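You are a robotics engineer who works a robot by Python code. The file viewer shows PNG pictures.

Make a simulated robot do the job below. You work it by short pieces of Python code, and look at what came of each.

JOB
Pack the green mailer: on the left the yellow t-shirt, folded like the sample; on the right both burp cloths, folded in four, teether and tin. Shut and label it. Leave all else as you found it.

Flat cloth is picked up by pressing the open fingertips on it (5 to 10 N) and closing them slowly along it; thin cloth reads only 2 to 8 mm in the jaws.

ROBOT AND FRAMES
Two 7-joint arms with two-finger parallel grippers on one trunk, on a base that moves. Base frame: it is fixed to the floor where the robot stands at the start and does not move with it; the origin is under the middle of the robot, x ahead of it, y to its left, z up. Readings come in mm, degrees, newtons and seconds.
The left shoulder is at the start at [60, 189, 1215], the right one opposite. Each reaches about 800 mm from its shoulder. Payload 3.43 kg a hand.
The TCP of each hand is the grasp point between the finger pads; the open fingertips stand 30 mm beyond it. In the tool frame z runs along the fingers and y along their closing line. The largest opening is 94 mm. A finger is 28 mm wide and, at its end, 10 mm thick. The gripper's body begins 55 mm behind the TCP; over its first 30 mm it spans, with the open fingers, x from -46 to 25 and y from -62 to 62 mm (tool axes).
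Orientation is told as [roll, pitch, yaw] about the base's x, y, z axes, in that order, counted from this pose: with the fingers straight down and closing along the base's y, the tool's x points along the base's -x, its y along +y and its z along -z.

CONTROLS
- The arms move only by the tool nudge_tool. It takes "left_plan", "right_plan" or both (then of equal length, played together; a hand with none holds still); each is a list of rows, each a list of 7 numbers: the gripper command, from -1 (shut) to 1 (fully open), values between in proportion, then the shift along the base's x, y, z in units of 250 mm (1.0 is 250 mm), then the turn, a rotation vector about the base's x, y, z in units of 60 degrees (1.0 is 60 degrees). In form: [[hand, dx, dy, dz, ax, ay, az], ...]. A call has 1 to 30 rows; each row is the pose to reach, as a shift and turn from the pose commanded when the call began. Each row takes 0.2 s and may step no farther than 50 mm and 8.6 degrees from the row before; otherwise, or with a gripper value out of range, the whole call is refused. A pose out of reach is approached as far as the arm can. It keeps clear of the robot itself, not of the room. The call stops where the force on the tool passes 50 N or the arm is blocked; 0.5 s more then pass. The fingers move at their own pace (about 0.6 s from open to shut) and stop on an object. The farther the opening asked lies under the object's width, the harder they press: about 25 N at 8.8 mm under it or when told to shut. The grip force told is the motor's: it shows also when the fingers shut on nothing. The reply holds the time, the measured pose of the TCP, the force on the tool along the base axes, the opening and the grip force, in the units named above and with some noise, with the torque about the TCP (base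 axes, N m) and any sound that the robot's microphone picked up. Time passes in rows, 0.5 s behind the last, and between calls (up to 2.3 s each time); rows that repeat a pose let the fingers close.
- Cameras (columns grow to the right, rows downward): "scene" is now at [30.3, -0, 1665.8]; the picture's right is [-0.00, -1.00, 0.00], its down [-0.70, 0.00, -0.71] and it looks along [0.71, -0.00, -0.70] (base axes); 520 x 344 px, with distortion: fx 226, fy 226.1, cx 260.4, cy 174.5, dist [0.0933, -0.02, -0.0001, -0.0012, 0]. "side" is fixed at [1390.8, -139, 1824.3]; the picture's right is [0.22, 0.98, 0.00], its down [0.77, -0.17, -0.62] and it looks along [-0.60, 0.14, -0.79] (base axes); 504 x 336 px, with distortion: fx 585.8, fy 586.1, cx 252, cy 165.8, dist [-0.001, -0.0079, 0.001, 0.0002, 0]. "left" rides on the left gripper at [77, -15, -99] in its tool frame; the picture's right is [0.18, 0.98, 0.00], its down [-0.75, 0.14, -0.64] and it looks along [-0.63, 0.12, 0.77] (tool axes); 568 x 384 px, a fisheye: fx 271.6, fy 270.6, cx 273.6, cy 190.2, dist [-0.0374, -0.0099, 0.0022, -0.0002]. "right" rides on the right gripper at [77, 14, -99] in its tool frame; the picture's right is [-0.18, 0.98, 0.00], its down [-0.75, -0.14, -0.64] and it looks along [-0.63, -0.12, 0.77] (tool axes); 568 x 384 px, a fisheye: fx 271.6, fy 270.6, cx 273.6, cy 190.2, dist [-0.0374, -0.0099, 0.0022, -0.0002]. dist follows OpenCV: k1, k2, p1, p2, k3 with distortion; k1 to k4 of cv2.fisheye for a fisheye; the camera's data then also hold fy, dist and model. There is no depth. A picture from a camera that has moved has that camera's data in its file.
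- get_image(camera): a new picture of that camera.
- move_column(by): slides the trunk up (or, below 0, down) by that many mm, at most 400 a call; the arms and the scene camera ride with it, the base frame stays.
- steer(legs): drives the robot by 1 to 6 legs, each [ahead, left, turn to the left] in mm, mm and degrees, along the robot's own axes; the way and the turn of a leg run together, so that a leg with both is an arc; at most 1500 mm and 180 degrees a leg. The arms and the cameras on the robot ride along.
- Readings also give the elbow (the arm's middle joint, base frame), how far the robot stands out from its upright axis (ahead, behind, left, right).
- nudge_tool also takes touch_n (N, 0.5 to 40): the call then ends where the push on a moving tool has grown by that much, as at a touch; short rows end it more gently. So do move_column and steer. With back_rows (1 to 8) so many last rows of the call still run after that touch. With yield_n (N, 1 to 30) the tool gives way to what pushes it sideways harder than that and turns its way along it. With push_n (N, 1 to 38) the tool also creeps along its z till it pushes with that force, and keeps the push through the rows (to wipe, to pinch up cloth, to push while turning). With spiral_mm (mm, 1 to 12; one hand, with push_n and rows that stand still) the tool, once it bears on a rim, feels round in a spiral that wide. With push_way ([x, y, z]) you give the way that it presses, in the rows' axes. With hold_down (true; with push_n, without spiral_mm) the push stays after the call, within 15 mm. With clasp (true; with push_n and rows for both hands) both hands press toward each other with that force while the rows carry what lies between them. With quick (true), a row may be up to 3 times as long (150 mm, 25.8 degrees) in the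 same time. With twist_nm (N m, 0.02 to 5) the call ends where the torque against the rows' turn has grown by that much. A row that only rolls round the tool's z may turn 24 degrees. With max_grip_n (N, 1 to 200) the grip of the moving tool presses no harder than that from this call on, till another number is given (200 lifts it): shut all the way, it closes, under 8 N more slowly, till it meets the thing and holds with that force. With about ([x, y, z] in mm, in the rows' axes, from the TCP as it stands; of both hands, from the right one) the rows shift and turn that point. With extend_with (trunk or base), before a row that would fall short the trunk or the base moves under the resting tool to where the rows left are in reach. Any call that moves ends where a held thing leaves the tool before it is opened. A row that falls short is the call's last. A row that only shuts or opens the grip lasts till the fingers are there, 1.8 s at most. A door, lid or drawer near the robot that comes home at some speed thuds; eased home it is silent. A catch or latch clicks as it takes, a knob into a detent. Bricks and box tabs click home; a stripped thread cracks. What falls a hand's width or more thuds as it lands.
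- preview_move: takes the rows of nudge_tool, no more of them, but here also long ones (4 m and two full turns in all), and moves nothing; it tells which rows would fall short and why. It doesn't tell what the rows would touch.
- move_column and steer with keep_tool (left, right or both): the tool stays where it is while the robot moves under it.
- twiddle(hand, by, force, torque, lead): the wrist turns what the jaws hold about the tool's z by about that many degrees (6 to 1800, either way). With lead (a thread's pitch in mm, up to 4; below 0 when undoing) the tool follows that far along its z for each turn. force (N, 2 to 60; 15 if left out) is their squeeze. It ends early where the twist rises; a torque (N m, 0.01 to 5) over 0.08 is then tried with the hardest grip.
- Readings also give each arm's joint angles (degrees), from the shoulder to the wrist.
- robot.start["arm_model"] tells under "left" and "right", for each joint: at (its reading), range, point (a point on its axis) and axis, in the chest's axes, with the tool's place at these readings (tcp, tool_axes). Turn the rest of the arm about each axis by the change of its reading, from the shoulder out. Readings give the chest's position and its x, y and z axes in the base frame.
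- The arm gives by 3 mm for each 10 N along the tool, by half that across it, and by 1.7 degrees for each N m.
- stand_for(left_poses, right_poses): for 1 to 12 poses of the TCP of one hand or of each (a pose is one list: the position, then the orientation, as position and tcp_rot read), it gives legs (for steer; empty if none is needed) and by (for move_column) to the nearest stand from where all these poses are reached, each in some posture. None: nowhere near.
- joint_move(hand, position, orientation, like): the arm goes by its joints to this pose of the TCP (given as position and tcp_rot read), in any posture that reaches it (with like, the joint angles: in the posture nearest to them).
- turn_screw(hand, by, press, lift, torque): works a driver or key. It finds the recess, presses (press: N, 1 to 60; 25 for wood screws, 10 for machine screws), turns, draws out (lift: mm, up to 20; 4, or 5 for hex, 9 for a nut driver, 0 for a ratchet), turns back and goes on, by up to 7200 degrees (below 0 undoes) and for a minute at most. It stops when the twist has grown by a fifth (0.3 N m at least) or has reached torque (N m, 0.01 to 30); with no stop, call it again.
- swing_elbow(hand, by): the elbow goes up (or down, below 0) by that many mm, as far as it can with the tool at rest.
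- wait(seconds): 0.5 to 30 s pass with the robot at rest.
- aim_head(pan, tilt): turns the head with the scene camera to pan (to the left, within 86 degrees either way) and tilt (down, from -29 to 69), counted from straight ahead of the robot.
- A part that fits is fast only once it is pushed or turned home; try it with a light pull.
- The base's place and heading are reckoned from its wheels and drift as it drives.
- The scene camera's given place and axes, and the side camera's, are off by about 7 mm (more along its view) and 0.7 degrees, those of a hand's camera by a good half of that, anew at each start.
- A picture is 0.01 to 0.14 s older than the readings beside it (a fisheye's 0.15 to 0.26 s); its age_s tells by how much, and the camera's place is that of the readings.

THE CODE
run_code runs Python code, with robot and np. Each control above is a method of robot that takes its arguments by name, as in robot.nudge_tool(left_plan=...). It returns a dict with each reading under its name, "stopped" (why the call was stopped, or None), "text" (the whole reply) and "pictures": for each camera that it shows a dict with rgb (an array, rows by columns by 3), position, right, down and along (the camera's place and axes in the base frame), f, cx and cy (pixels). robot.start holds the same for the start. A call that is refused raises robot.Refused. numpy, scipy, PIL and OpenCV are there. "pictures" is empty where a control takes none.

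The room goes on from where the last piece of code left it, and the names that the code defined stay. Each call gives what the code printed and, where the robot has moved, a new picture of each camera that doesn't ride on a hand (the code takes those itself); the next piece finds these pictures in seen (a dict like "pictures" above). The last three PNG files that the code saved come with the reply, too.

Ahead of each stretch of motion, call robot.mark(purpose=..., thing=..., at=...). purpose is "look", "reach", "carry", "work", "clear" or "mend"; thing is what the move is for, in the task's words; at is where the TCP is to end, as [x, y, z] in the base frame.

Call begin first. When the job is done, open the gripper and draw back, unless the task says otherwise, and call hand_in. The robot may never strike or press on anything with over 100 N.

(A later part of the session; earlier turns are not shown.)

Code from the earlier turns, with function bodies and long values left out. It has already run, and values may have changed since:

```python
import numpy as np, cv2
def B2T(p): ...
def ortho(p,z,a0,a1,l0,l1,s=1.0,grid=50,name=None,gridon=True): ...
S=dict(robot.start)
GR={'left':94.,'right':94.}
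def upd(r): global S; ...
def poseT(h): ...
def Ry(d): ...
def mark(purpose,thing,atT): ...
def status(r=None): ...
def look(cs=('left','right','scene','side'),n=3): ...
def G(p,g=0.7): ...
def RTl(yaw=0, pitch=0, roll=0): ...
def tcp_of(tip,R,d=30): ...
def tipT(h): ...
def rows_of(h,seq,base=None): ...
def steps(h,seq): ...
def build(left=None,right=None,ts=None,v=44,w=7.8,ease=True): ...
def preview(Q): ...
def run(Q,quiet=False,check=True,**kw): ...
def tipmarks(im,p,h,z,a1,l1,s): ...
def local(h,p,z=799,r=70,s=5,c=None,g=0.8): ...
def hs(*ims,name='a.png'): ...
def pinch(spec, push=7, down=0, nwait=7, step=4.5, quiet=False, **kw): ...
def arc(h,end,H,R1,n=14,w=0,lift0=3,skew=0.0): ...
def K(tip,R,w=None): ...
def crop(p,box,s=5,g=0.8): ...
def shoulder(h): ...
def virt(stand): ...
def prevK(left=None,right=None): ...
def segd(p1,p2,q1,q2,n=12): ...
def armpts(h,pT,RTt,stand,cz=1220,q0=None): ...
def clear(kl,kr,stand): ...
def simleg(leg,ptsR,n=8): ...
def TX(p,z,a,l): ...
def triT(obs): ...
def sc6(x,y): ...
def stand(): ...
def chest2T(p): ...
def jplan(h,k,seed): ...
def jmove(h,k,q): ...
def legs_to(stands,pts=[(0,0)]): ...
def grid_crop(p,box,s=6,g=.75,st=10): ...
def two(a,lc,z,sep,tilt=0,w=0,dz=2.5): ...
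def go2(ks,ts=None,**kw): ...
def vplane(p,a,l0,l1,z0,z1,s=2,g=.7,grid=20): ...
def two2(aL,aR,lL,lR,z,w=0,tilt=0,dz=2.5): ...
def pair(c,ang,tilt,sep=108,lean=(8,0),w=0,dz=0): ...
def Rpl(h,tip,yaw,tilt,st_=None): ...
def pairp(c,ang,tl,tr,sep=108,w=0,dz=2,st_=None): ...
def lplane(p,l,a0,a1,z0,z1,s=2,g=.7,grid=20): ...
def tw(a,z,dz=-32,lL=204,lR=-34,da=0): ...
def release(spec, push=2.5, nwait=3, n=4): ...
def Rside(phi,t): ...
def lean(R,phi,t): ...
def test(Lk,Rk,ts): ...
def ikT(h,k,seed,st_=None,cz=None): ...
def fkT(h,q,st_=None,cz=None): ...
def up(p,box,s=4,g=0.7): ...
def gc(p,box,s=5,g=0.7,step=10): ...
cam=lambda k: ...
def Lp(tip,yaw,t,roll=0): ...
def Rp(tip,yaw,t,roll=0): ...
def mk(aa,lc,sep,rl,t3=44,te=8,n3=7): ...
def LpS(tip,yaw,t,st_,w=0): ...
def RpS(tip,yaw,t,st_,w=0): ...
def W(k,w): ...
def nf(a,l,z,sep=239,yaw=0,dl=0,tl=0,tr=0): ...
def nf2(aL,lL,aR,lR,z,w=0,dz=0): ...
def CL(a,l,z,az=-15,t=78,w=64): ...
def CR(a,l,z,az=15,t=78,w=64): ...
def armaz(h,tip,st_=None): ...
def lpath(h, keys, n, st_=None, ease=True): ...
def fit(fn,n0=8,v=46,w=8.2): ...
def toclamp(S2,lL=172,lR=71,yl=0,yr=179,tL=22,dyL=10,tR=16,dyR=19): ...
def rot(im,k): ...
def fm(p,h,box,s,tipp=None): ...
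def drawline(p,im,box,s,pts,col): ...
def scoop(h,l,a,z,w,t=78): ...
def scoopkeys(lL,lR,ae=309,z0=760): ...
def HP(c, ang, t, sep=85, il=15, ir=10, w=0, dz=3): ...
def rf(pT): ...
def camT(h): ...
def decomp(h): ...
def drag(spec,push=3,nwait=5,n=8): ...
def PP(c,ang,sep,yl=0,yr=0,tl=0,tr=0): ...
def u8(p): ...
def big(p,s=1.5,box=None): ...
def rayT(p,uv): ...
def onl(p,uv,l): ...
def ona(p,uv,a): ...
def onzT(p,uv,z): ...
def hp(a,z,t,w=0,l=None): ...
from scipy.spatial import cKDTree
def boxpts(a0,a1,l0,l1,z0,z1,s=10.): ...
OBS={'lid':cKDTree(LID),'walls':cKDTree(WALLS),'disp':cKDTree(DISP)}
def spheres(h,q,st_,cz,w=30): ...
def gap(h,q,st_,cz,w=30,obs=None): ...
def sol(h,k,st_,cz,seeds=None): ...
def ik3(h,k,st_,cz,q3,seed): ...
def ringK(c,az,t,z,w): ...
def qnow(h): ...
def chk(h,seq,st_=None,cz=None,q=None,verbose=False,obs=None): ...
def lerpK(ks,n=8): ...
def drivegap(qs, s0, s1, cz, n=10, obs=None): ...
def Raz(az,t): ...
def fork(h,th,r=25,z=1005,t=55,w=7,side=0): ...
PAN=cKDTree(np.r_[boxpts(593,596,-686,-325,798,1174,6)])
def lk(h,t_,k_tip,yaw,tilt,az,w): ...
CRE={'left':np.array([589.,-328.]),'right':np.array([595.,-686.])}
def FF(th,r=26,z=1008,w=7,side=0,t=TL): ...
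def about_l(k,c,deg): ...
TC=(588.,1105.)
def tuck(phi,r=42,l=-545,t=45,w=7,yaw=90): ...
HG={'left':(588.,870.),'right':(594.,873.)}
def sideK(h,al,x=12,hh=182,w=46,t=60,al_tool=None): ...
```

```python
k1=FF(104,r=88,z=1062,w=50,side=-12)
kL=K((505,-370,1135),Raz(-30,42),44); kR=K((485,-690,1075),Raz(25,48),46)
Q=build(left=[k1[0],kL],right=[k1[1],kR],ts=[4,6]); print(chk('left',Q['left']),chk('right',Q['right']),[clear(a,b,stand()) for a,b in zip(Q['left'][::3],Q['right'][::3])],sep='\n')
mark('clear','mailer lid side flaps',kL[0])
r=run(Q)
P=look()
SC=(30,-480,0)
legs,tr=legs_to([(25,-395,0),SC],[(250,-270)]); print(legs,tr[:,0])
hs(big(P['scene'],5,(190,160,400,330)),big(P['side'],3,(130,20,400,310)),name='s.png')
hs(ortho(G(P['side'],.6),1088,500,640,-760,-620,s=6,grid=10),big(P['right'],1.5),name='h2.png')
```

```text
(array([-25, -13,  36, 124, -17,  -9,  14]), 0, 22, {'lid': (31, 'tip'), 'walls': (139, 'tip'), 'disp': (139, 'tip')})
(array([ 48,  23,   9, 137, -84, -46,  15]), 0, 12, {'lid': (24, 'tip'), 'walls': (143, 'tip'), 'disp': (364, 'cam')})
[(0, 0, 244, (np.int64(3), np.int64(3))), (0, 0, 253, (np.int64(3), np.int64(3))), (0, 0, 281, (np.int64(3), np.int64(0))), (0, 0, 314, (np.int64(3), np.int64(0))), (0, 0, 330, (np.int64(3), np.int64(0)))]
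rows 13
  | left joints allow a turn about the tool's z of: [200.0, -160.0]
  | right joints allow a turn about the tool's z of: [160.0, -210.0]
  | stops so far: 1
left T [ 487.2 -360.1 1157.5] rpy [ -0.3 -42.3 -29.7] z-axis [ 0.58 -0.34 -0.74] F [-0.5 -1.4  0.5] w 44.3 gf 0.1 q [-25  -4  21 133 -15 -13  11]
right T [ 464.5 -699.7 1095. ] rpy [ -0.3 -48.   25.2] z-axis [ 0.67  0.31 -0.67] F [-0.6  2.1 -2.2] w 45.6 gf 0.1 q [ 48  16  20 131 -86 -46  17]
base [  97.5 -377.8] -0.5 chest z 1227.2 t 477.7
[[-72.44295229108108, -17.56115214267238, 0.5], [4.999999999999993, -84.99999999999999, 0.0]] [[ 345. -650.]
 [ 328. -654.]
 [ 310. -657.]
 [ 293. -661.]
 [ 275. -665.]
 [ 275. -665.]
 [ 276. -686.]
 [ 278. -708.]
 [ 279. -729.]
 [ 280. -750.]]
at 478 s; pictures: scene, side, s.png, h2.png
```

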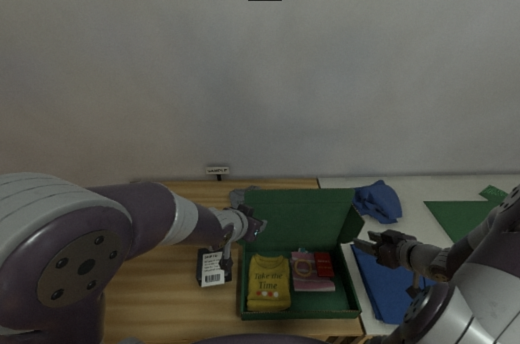

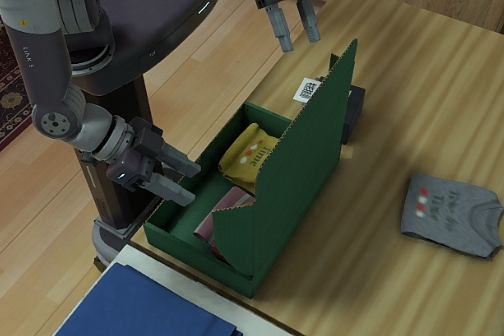

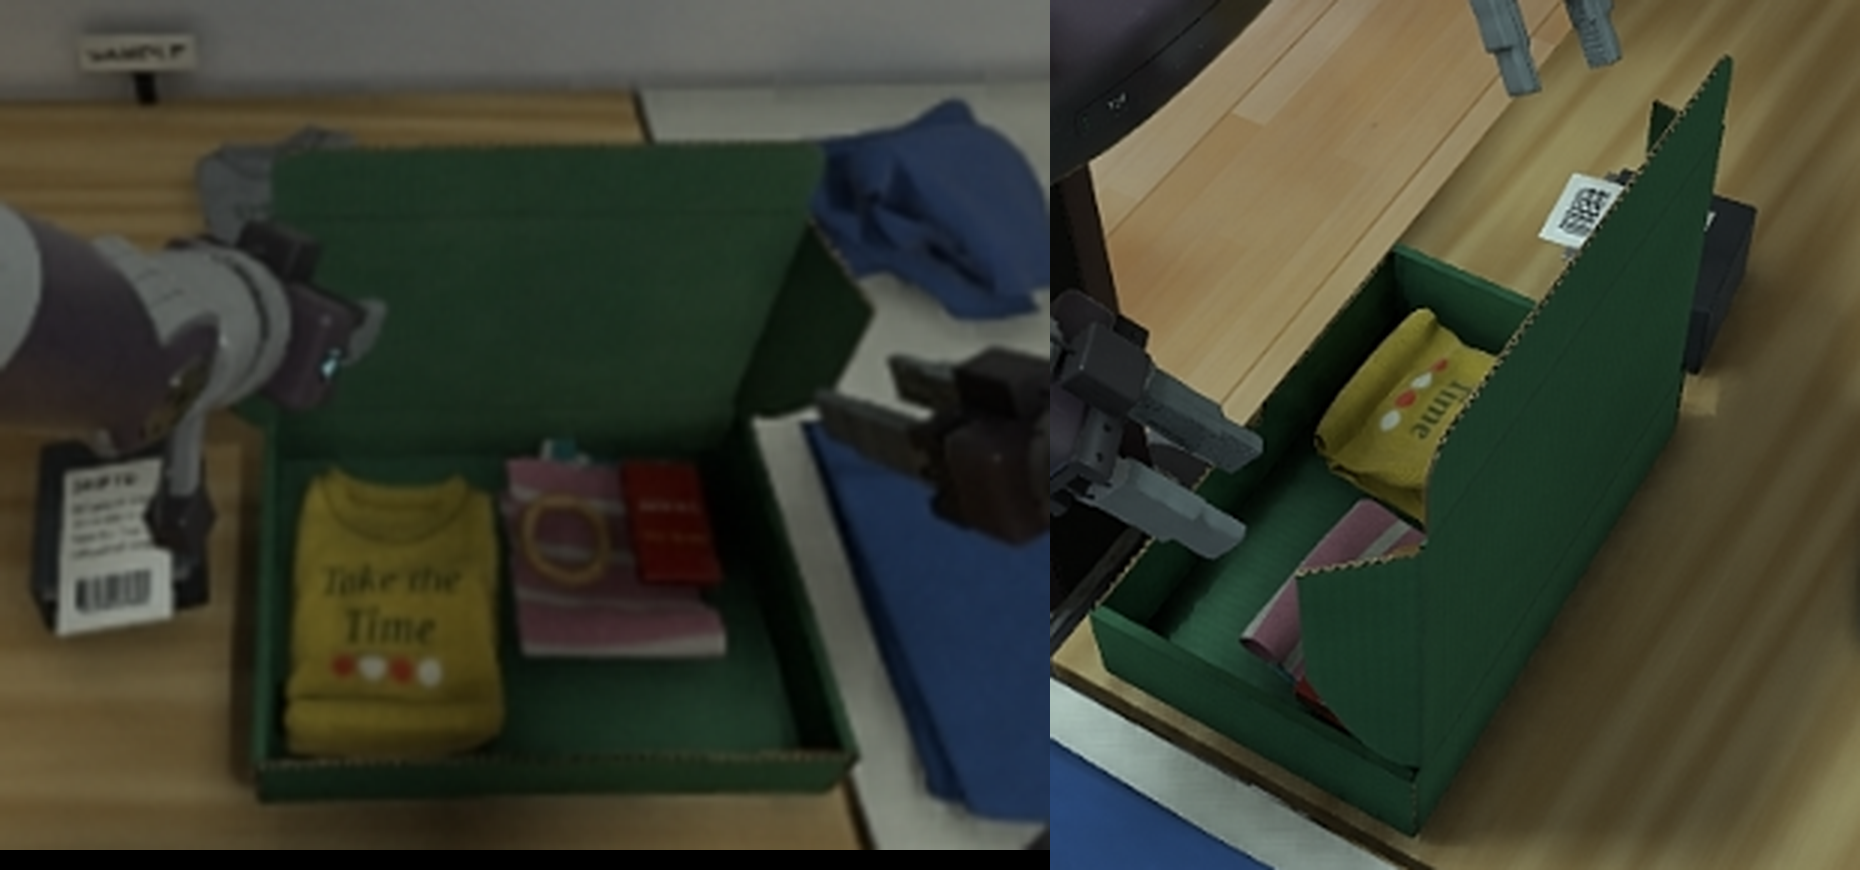

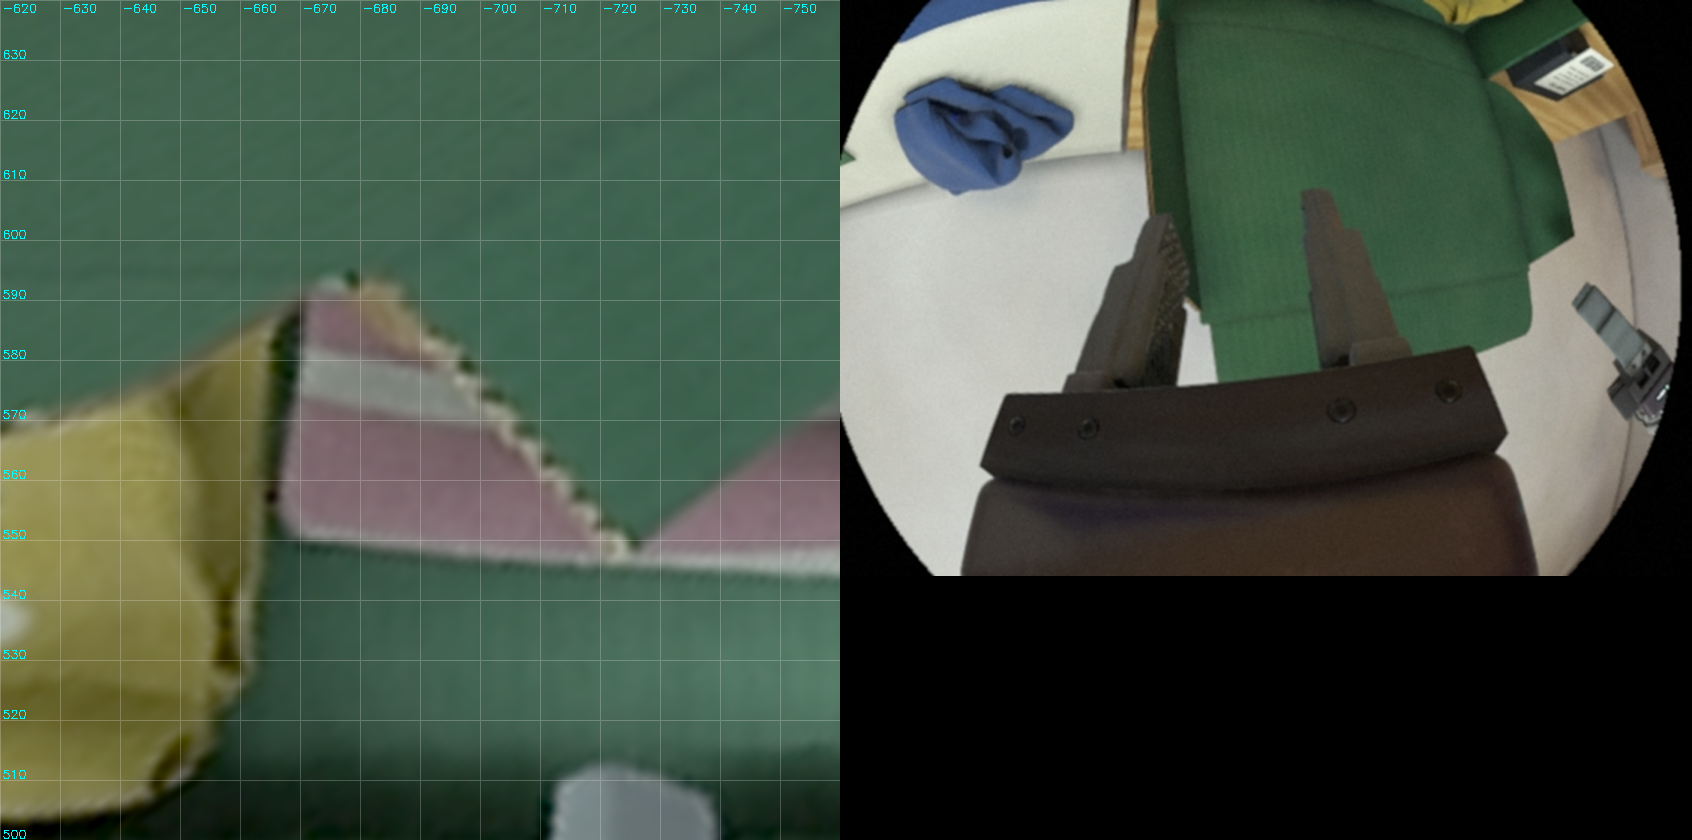

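```python
mark('reach','mailer lid front flap',(420,-462,1157))
r=upd(robot.steer(legs=legs)); status(r); print(tipT('left'),tipT('right'))
P=look()
hs(vplane(P['left'],589,-740,-280,840,1200,s=2,g=.5),vplane(P['right'],594,-740,-280,840,1200,s=2,g=.6),name='h.png')
hs(big(P['left'],1.5),big(P['right'],1.5),name='h2.png')
```

```text
| stops so far: 1
left T [ 419.9 -457.3 1157.5] rpy [ -0.2 -42.3 -29.4] z-axis [ 0.58 -0.33 -0.74] F [-0.5 -1.3  0.1] w 44.3 gf 0.1 q [-25  -4  21 133 -15 -13  11]
right T [ 399.7 -797.  1095.4] rpy [ -0.3 -48.   25.7] z-axis [ 0.67  0.32 -0.67] F [-0.2  2.4 -2. ] w 45.6 gf 0.1 q [ 48  16  20 131 -85 -46  17]
base [  29.  -481.9] -0.1 chest z 1227.1 t 480.1
[ 437.47247096 -467.29057858 1135.31120233] [ 419.89130803 -787.50077002 1075.32635698]
at 480 s; pictures: scene, side, h.png, h2.png
```

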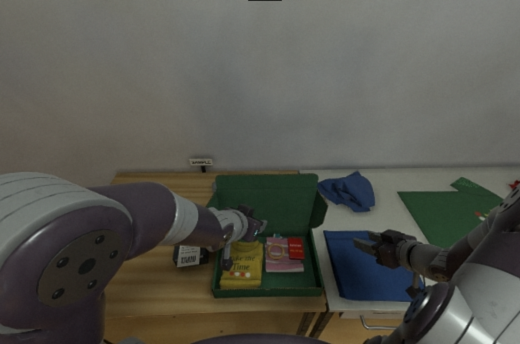

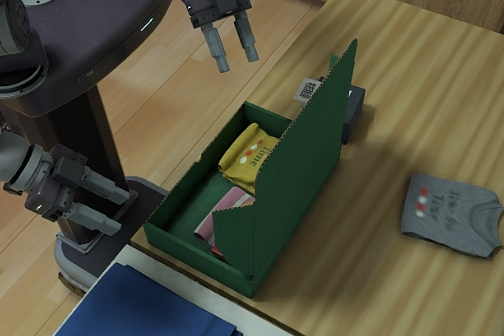

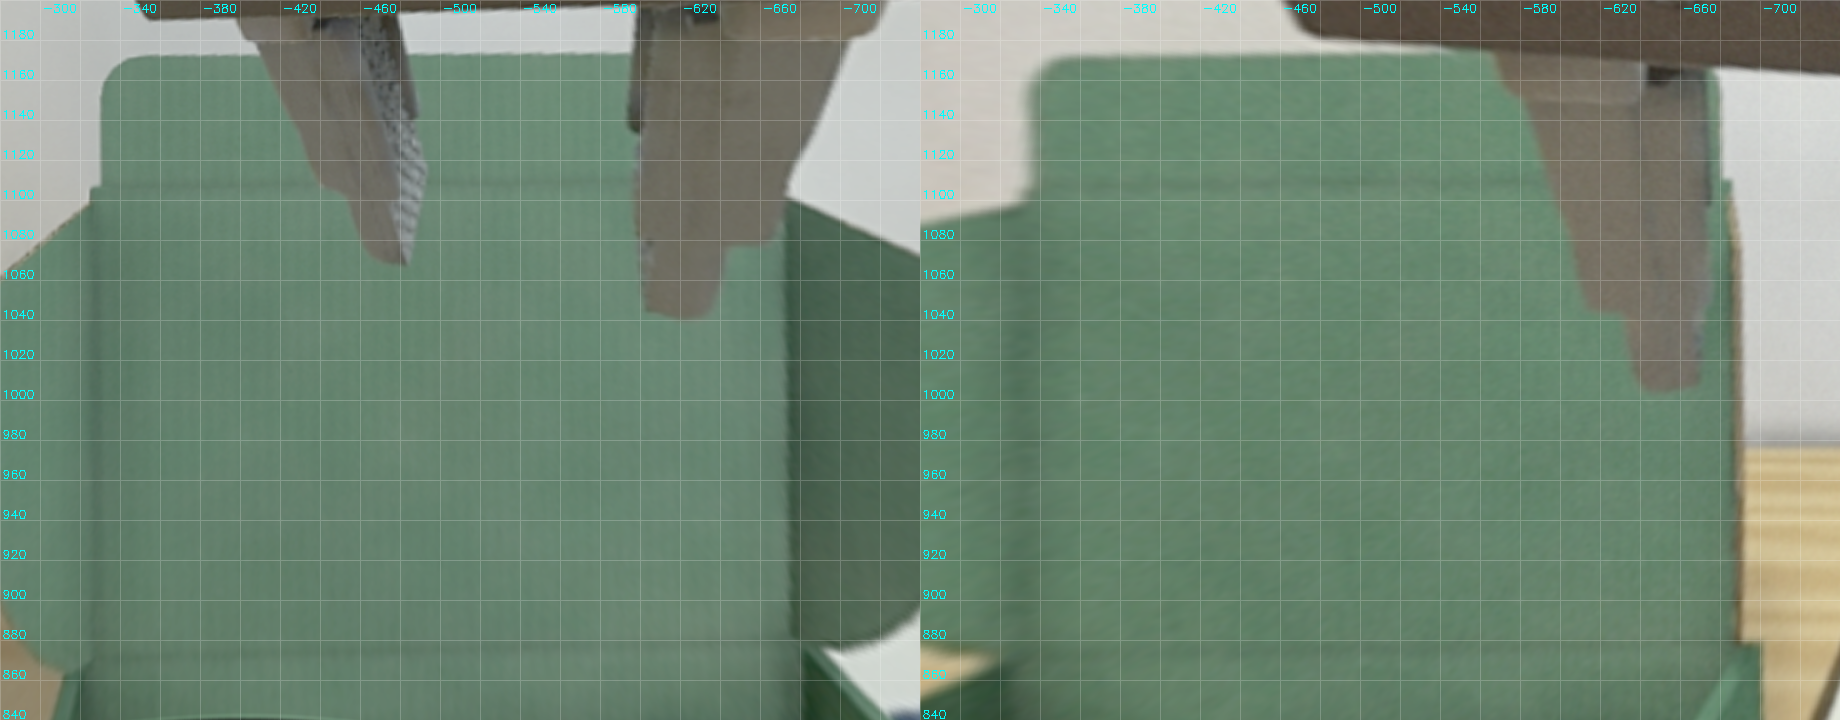

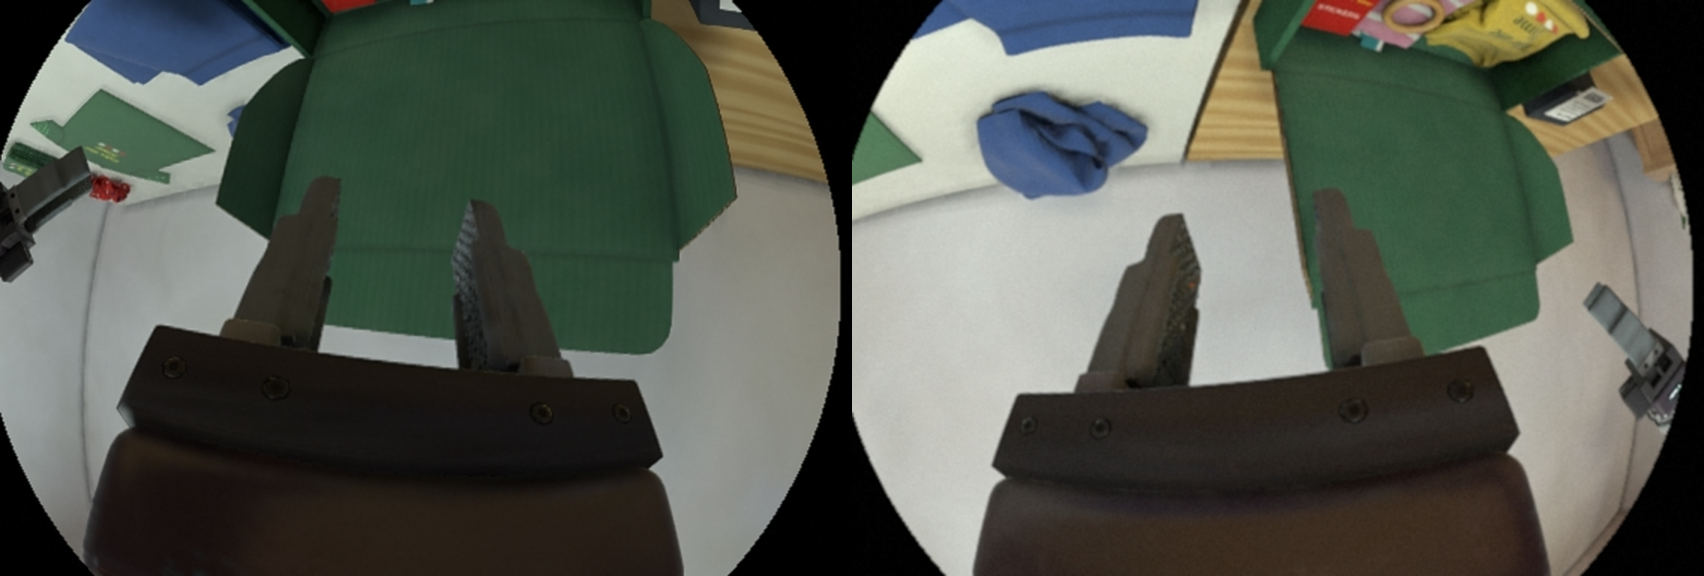

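```python
TC=(591.,1107.)
yL,tL_,oL=decomp('left'); yR,tR_,oR=decomp('right'); print(yL,tL_,oL,yR,tR_,oR)
keysL=[(0,tipT('left'),yL,tL_,oL,GR['left']),(.45,(505,-488,1190),-55,40,-30,40),(.75,(560,-500,1205),-77,35,-52,36),lk('left',1,(591,-505,1203),-90,33,-90,36)]
keysR=[(0,tipT('right'),yR,tR_,oR,GR['right']),(.55,(505,-778,1070),60,54,72,44),lk('right',1,(576,-755,1062),90,60,90,42)]
Q=fit(lambda n:{'left':lpath('left',keysL,n),'right':lpath('right',keysR,n)})
def flappts(h,th,al=0):
    s=1 if h=='left' else -1; c=CRE[h]; az=np.radians(s*(90+th)); pts=[]
    for hh in np.arange(10,230,6.):
        dm=np.interp(hh,[0,15,33,63,95,105,208,230],[8,22,35,48,60,65,65,0])
        for d in np.linspace(0,dm,8): pts.append((c[0]+d*np.cos(az),c[1]+d*np.sin(az),870+hh))
    return np.array(pts)
OBS['lid']=cKDTree(np.r_[boxpts(589,595,-686,-325,798,1174,6),flappts('left',56),flappts('right',56)])
print(len(Q['left']),chk('left',Q['left']),chk('right',Q['right']),preview(Q),sep='\n')
```

```text
-29.477374231415443 42.30038361655983 -3.262064001161434 25.566431149742474 48.000707170137645 44.5962712792612
12
(array([  -9,   53,  -20,   73, -146,  -72,   89]), 0, 25, {'lid': (25, 'tip'), 'walls': (272, 'tip'), 'disp': (308, 'tip')})
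(array([  30,   77,   -7,   50, -131,  -97,   49]), 0, 10, {'lid': (28, 'tip'), 'walls': (192, 'tip'), 'disp': (509, 'tip')})
every row is in reach
at 480 s; pictures: scene, side
```

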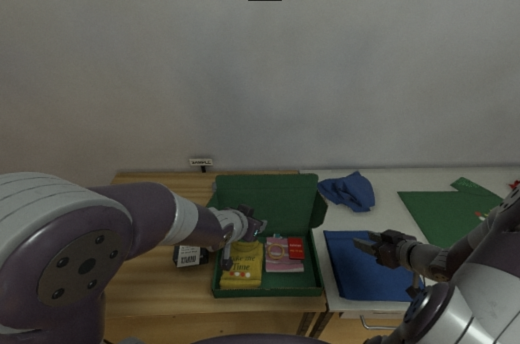

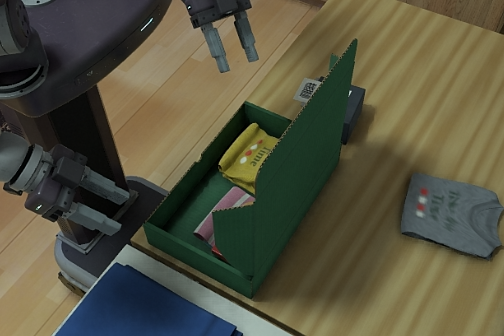

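```python
mark('reach','mailer lid front flap',Q['left'][-1][0])
r=run(Q)
P=look(); print(camT('left'),tipT('left'),tipT('right'))
hs(big(P['left'],1.5),big(P['right'],1.5),name='h2.png')
hs(ortho(G(P['left'],.6),1173,540,640,-640,-440,s=4,grid=10),lplane(P['right'],-686,520,640,940,1140,s=4,grid=10),name='h.png')
```

```text
rows 12
  | left joints allow a turn about the tool's z of: [260.0, -80.0]
  | right joints allow a turn about the tool's z of: [120.0, -220.0]
  | stops so far: 1
left T [ 590.9 -489.2 1228.3] rpy [ -0.1 -32.9 -89.9] z-axis [-0.   -0.54 -0.84] F [-0.  -0.3  0.7] w 35.4 gf 0.1 q [ -10   51  -18   74 -146  -71   89]
right T [ 575.7 -781.9 1076.6] rpy [  0.4 -60.3  89.5] z-axis [ 0.    0.87 -0.5 ] F [-1.   2.2 -2.2] w 42.6 gf 0.1 q [  31   76   -6   51 -131  -97   48]
base [  29.  -481.8] -0.1 chest z 1227.1 t 483.1
[ 575.85415543 -370.83048628 1269.61978853] [ 590.8641184  -505.5388413  1203.11144243] [ 575.71053485 -755.88750806 1061.73660217]
at 483 s; pictures: scene, side, h2.png, h.png
```

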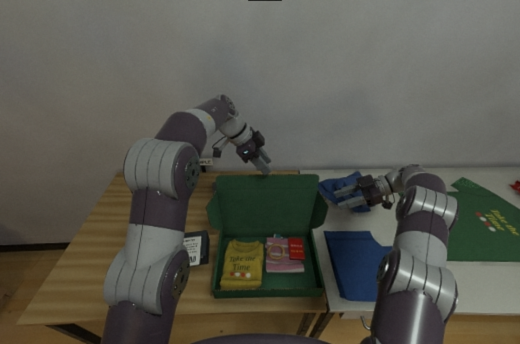

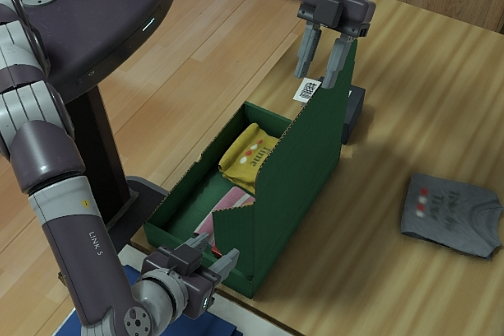

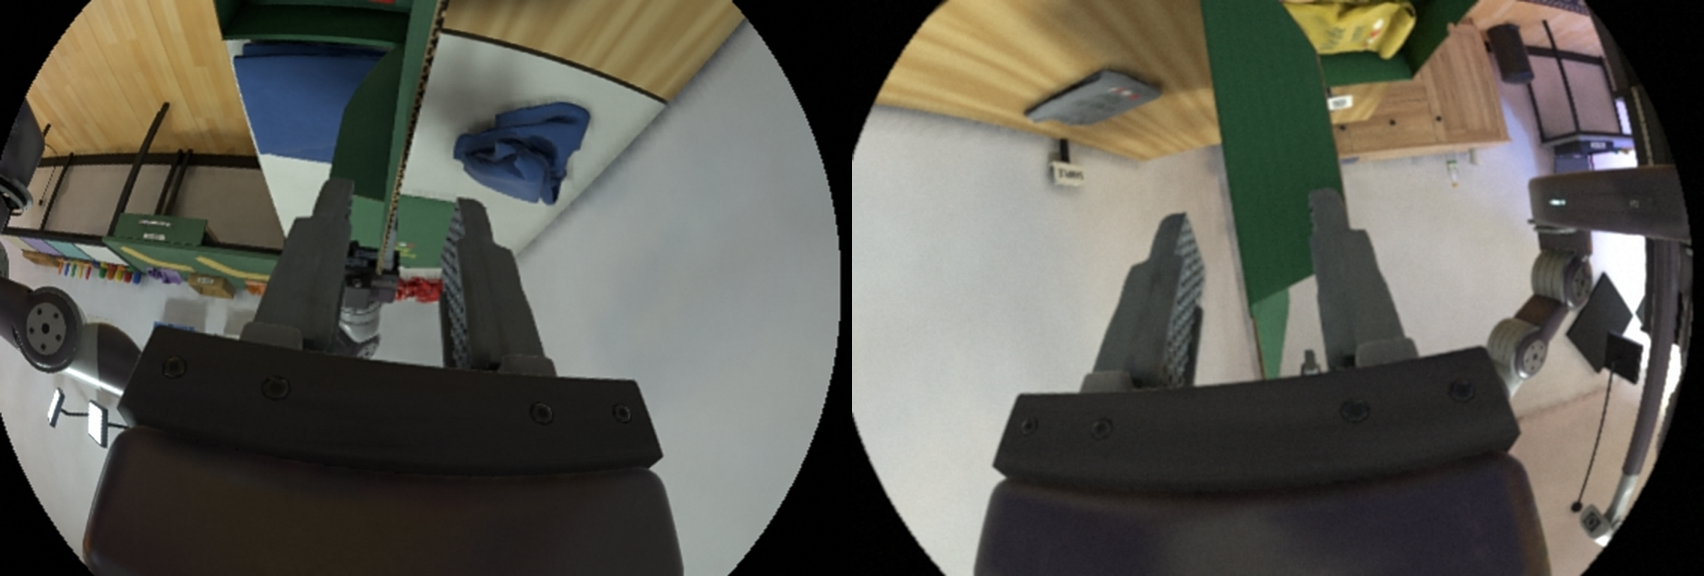

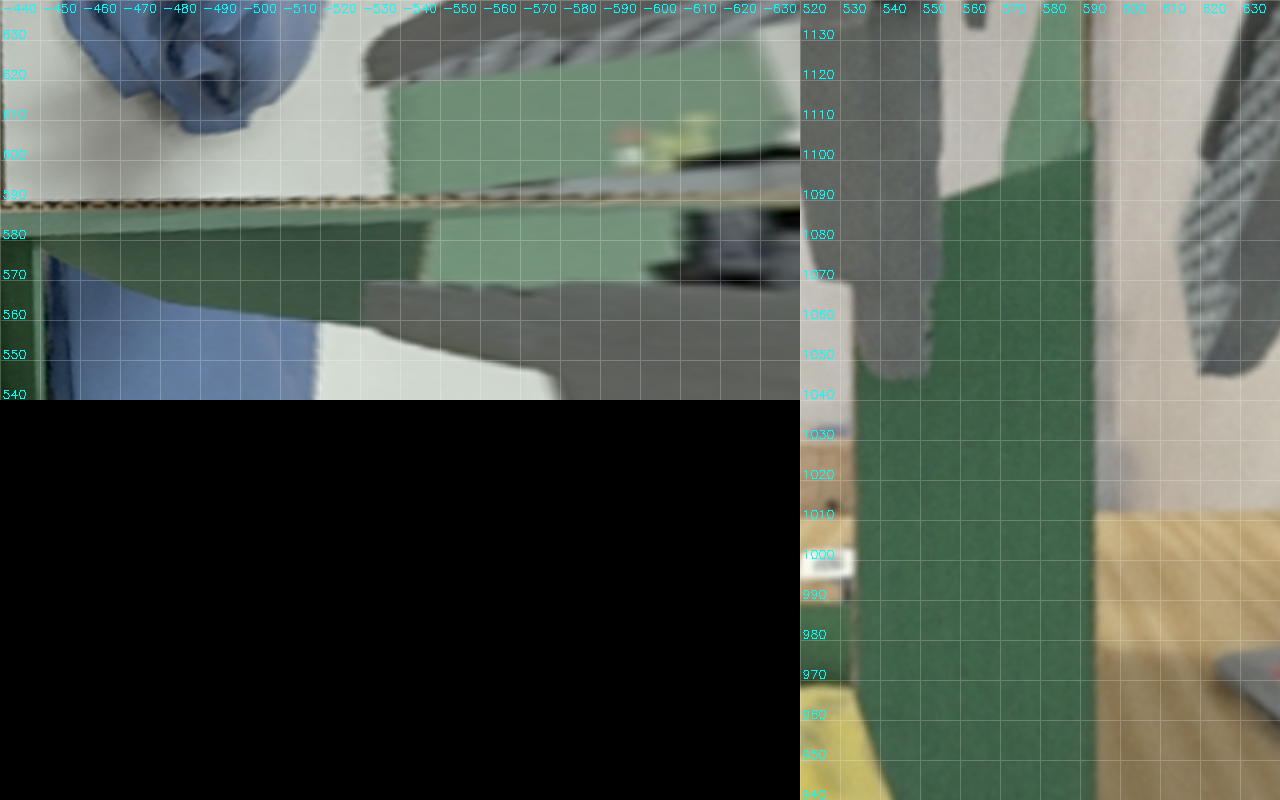

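```python
TC=(589.5,1107.)
def TK(phi,r=38,w=5.5,l=-505): return tuck(phi,r,l,33,w,yaw=-90)
ks=[TK(0,66,28),TK(0,38,18),TK(0,38)]
Q0=build(left=ks,ts=[2,3,2])
c=chk('left',Q0['left']+[TK(p) for p in range(6,139,6)]); print(c)
mark('reach','mailer lid front flap',TK(0)[0])
r=run(Q0,quiet=True); print(S['left_grip_width'],S['left_grip_force'],B2T(S['left_force']))
n=22; xs=np.arange(1,n+1)/n; xs=0.7*xs+0.3*(3*xs**2-2*xs**3)
Q={'left':[TK(138*x) for x in xs]+[TK(138)]}; print(steps('left',Q['left'])[1].max(),preview(Q))
mark('work','mailer lid front flap',TK(138)[0])
r=run(Q)
P=look()
hs(big(P['left'],1.5),big(P['right'],1.5),name='h2.png')
hs(big(P['side'],3,(130,0,400,310)),lplane(P['right'],-680,500,640,940,1160,s=4,grid=10),name='h.png')
```

```text
(array([ -14,   60,   68,   34,  -25, -113, -112]), 0, 24, {'lid': (-14, 'finger'), 'walls': (23, 'wrist'), 'disp': (66, 'wrist')})
7.0 5.6 [-0.14135911  0.00419544  0.8       ]
7.205860255447039 every row is in reach
rows 23
  | left joints allow a turn about the tool's z of: [60.0, -280.0]
  | stops so far: 1
left T [ 546.7 -489.3 1060.5] rpy [ 132.8   24.5 -113.2] z-axis [ 0.56 -0.55  0.62] F [-4.3 -7.4  4.6] w 7.2 gf 5.8 q [ -14   60   65   40  -26 -115 -114]
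right T [ 576.1 -782.1 1076.4] rpy [  0.2 -60.3  89.5] z-axis [ 0.    0.87 -0.5 ] F [-1.3  2.2 -1.6] w 42.6 gf 0.1 q [  31   79  -12   54 -131  -97   48]
base [  29.1 -481.8] -0.2 chest z 1227.1 t 489.9
at 490 s; pictures: scene, side, h2.png, h.png
```

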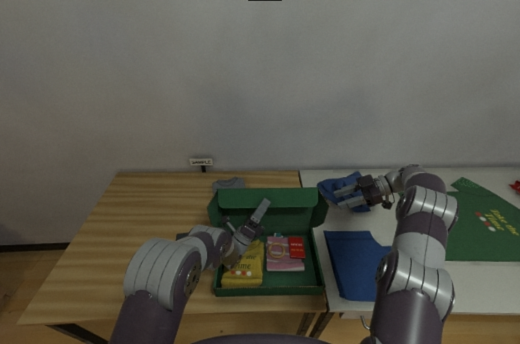

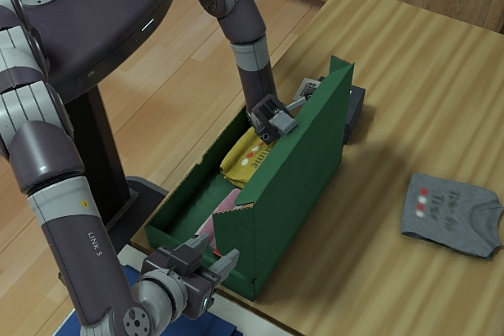

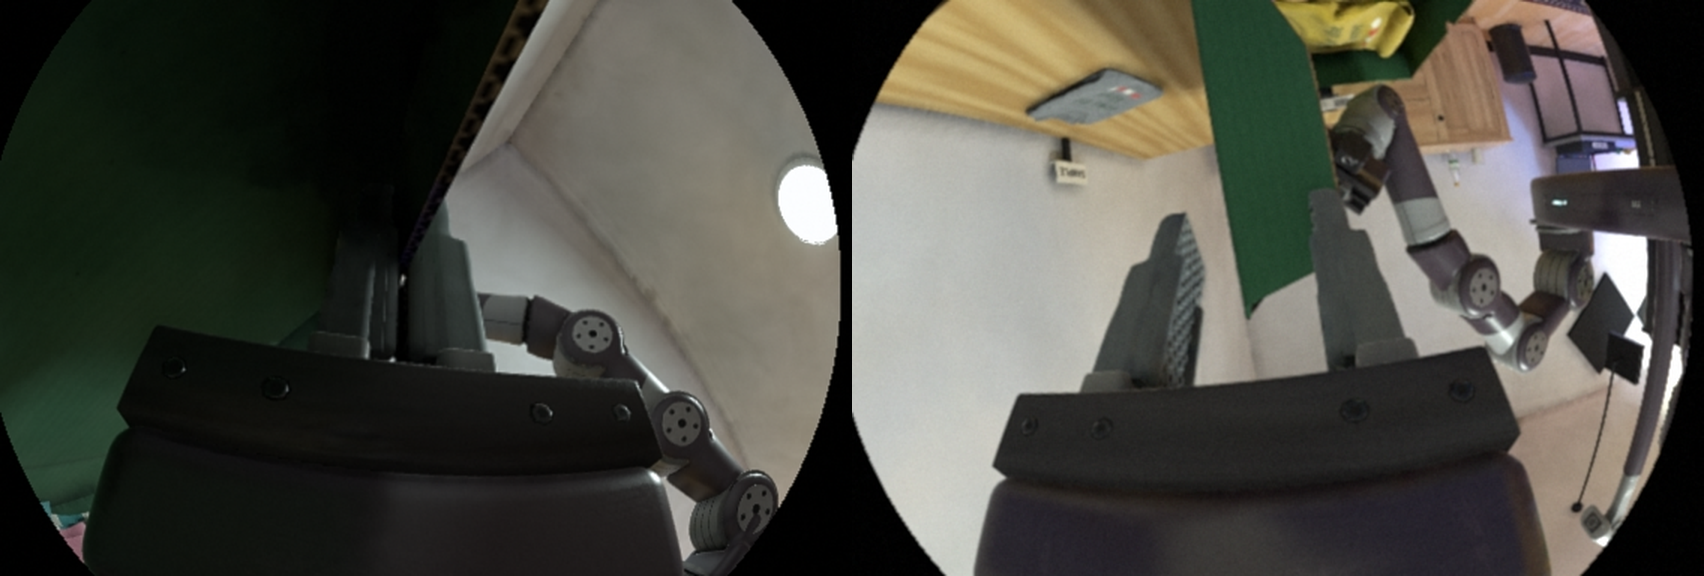

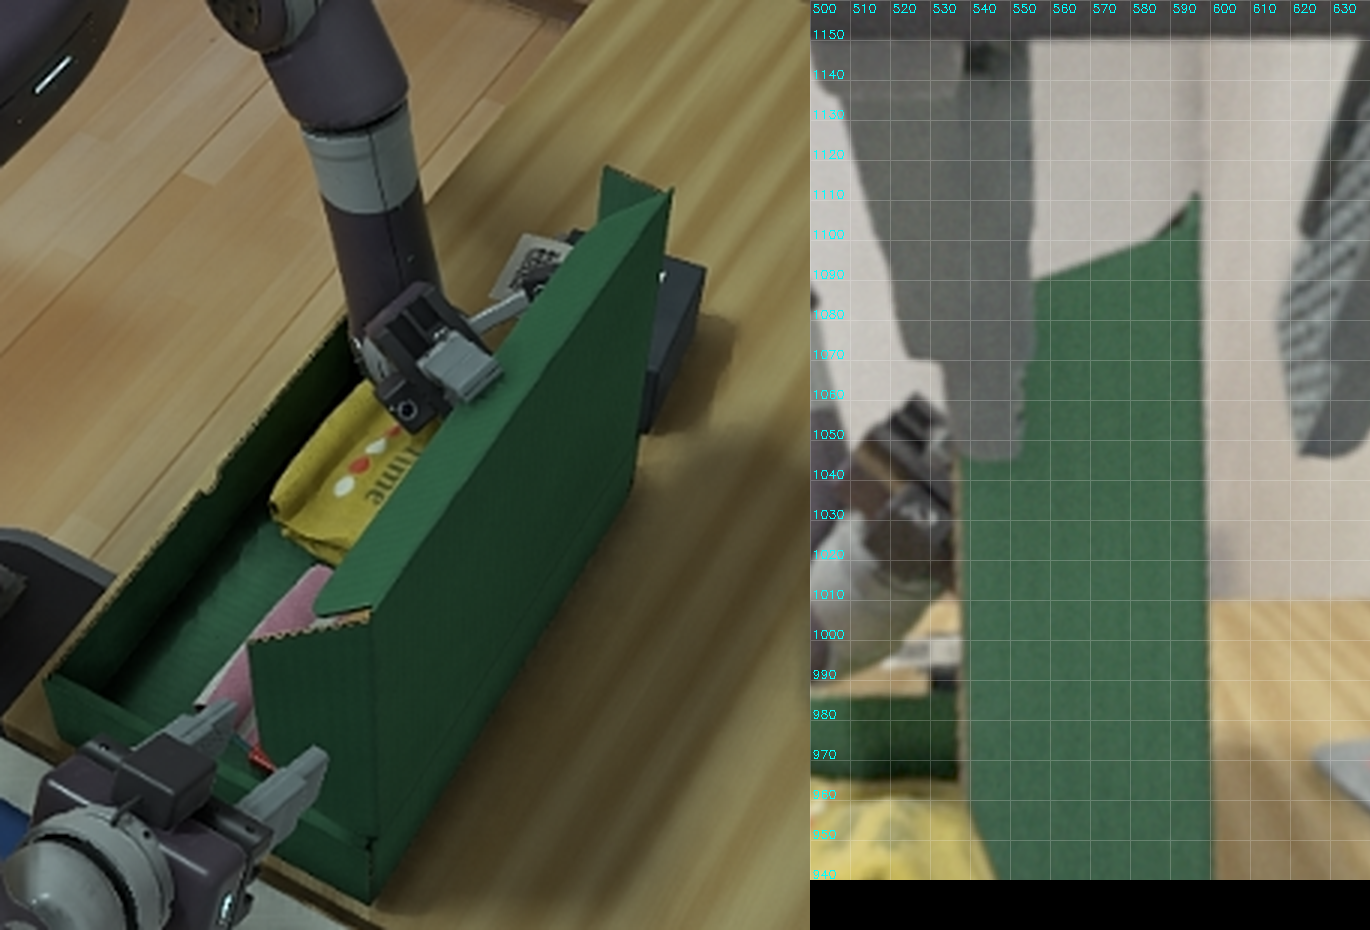

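```python
def tuckpts(phi,al=0):
    p=boxpts(589.5,589.5,-676,-330,1107,1173,6); M=Ry(-phi); c=np.array([589.5,0,1107]); return (p-c)@M.T+c
OBS['lid']=cKDTree(np.r_[boxpts(589,598,-686,-325,798,1107,6),flappts('left',56),flappts('right',56),tuckpts(70)])
def OK_(tip,phi,t,w): return K(tip,Ry(-phi)@Raz(-90,t),w)
seq=[TK(p,38,5.5) for p in (133,126,119,112,105)]+[TK(98,40,8),TK(91,44,14),TK(85,52,20),TK(82,68,26),TK(80,88,30)]
ks=[OK_((478,-420,1118),68,42,34),OK_((470,-300,1095),45,54,38),OK_((510,-245,1072),20,61,42),OK_((569,-250,1058),0,65,42)]
rest=lerpK([seq[-1]]+ks,1)
keep=(dict(S),dict(GR))
def build_from(k0,h,keys,ts,v=44,w=7.8):
    # like build, but starting from pose k0
    global poseT
    old=poseT; g=GR[h]; poseT=lambda hh:(k0[0],k0[1]); GR[h]=k0[2]
    try: Q=build(**{h:keys},ts=ts,v=v,w=w)
    finally: poseT=old; GR[h]=g
    return Q[h]
tail=build_from(seq[-1],'left',ks,[3,4,4,4])
Q={'left':seq+tail}; print(len(Q['left']),steps('left',Q['left'])[1].max()); c=chk('left',seq); print(c,chk('left',tail,q=c[0],verbose=True),preview(Q),sep='\n')
```

```text
25 7.000000000000007
[ 473. -472. 1127.] [-16  -4  69 105 -20 -71 -79] 0 {'lid': (23, 'tip'), 'walls': (208, 'body'), 'disp': (232, 'cam')}
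[ 463. -436. 1127.] [ -4  -6  67 109 -37 -69 -73] 0 {'lid': (31, 'tip'), 'walls': (210, 'body'), 'disp': (226, 'cam')}
[ 457. -400. 1126.] [  8  -5  63 110 -55 -67 -65] 0 {'lid': (35, 'tip'), 'walls': (211, 'body'), 'disp': (224, 'cam')}
[ 457. -367. 1124.] [ 17  -1  58 108 -70 -66 -56] 0 {'lid': (34, 'tip'), 'walls': (213, 'body'), 'disp': (219, 'body')}
[ 457. -332. 1119.] [ 24   5  53 105 -85 -66 -46] 0 {'lid': (33, 'tip'), 'walls': (211, 'finger'), 'disp': (213, 'cam')}
[ 457. -300. 1113.] [ 30  11  49 100 -96 -68 -36] 0 {'lid': (37, 'tip'), 'walls': (204, 'tip'), 'disp': (204, 'tip')}
[ 458. -276. 1107.] [  33   16   44   96 -105  -70  -26] 0 {'lid': (50, 'tip'), 'walls': (201, 'tip'), 'disp': (196, 'cam')}
[ 462. -256. 1102.] [  35   22   41   91 -112  -72  -17] 0 {'lid': (45, 'tip'), 'walls': (200, 'tip'), 'disp': (189, 'cam')}
[ 475. -237. 1096.] [  35   29   36   85 -117  -75   -6] 0 {'lid': (44, 'tip'), 'walls': (201, 'tip'), 'disp': (183, 'cam')}
[ 490. -224. 1091.] [  35   35   32   78 -122  -79    4] 0 {'lid': (44, 'tip'), 'walls': (202, 'tip'), 'disp': (178, 'cam')}
[ 505. -219. 1086.] [  34   41   28   73 -124  -82   13] 0 {'lid': (43, 'tip'), 'walls': (201, 'tip'), 'disp': (173, 'cam')}
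[ 523. -219. 1081.] [  32   47   24   67 -125  -85   22] 0 {'lid': (43, 'tip'), 'walls': (198, 'tip'), 'disp': (166, 'cam')}
[ 544. -221. 1076.] [  30   55   19   59 -126  -89   33] 0 {'lid': (42, 'tip'), 'walls': (196, 'tip'), 'disp': (159, 'cam')}
[ 562. -222. 1072.] [  29   62   15   52 -127  -93   41] 0 {'lid': (38, 'tip'), 'walls': (194, 'tip'), 'disp': (154, 'cam')}
[ 569. -223. 1071.] [  28   66   12   48 -127  -95   45] 0 {'lid': (38, 'tip'), 'walls': (193, 'tip'), 'disp': (152, 'cam')}
(array([-21,  -2,  69, 102, -13, -71, -82]), 0, 8, {'lid': (-5, 'tip'), 'walls': (36, 'wrist'), 'disp': (79, 'wrist')})
(array([  28,   66,   12,   48, -127,  -95,   45]), 0, 18, {'lid': (23, 'tip'), 'walls': (193, 'tip'), 'disp': (152, 'cam')})
every row is in reach
at 490 s; pictures: scene, side
```

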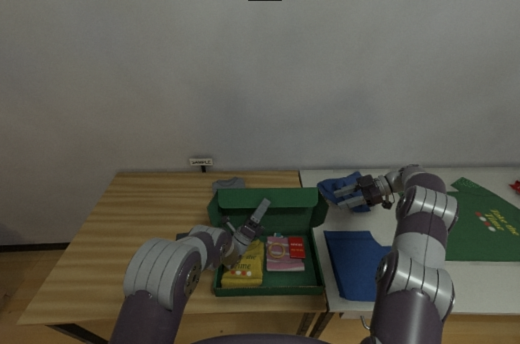

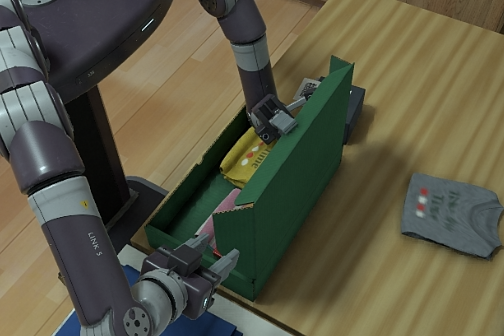

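```python
mark('clear','mailer lid front flap',tail[0][0])
r=run({'left':seq+tail[:1]})
P=look()
hs(big(P['side'],3,(130,0,400,310)),lplane(P['right'],-680,480,640,900,1160,s=3.5,grid=10),name='h.png')
hs(big(P['left'],1.5),big(P['right'],1.5),name='h2.png')
```

```text
rows 11
  | left joints allow a turn about the tool's z of: [90.0, -250.0]
  | stops so far: 1
left T [ 472.8 -471.9 1126.1] rpy [  80.5   -7.4 -123.6] z-axis [ 0.81 -0.56 -0.16] F [-1.3 -3.6  0.7] w 29.6 gf 0.0 q [-17  -4  68 106 -19 -72 -80]
right T [ 576.8 -781.2 1076.3] rpy [  0.3 -60.2  89.5] z-axis [ 0.    0.87 -0.5 ] F [-1.1  2.4 -1.6] w 42.6 gf 0.0 q [  31   79  -12   54 -131  -97   48]
base [  29.  -481.8] -0.1 chest z 1227.7 t 492.5
at 492 s; pictures: scene, side, h.png, h2.png
```

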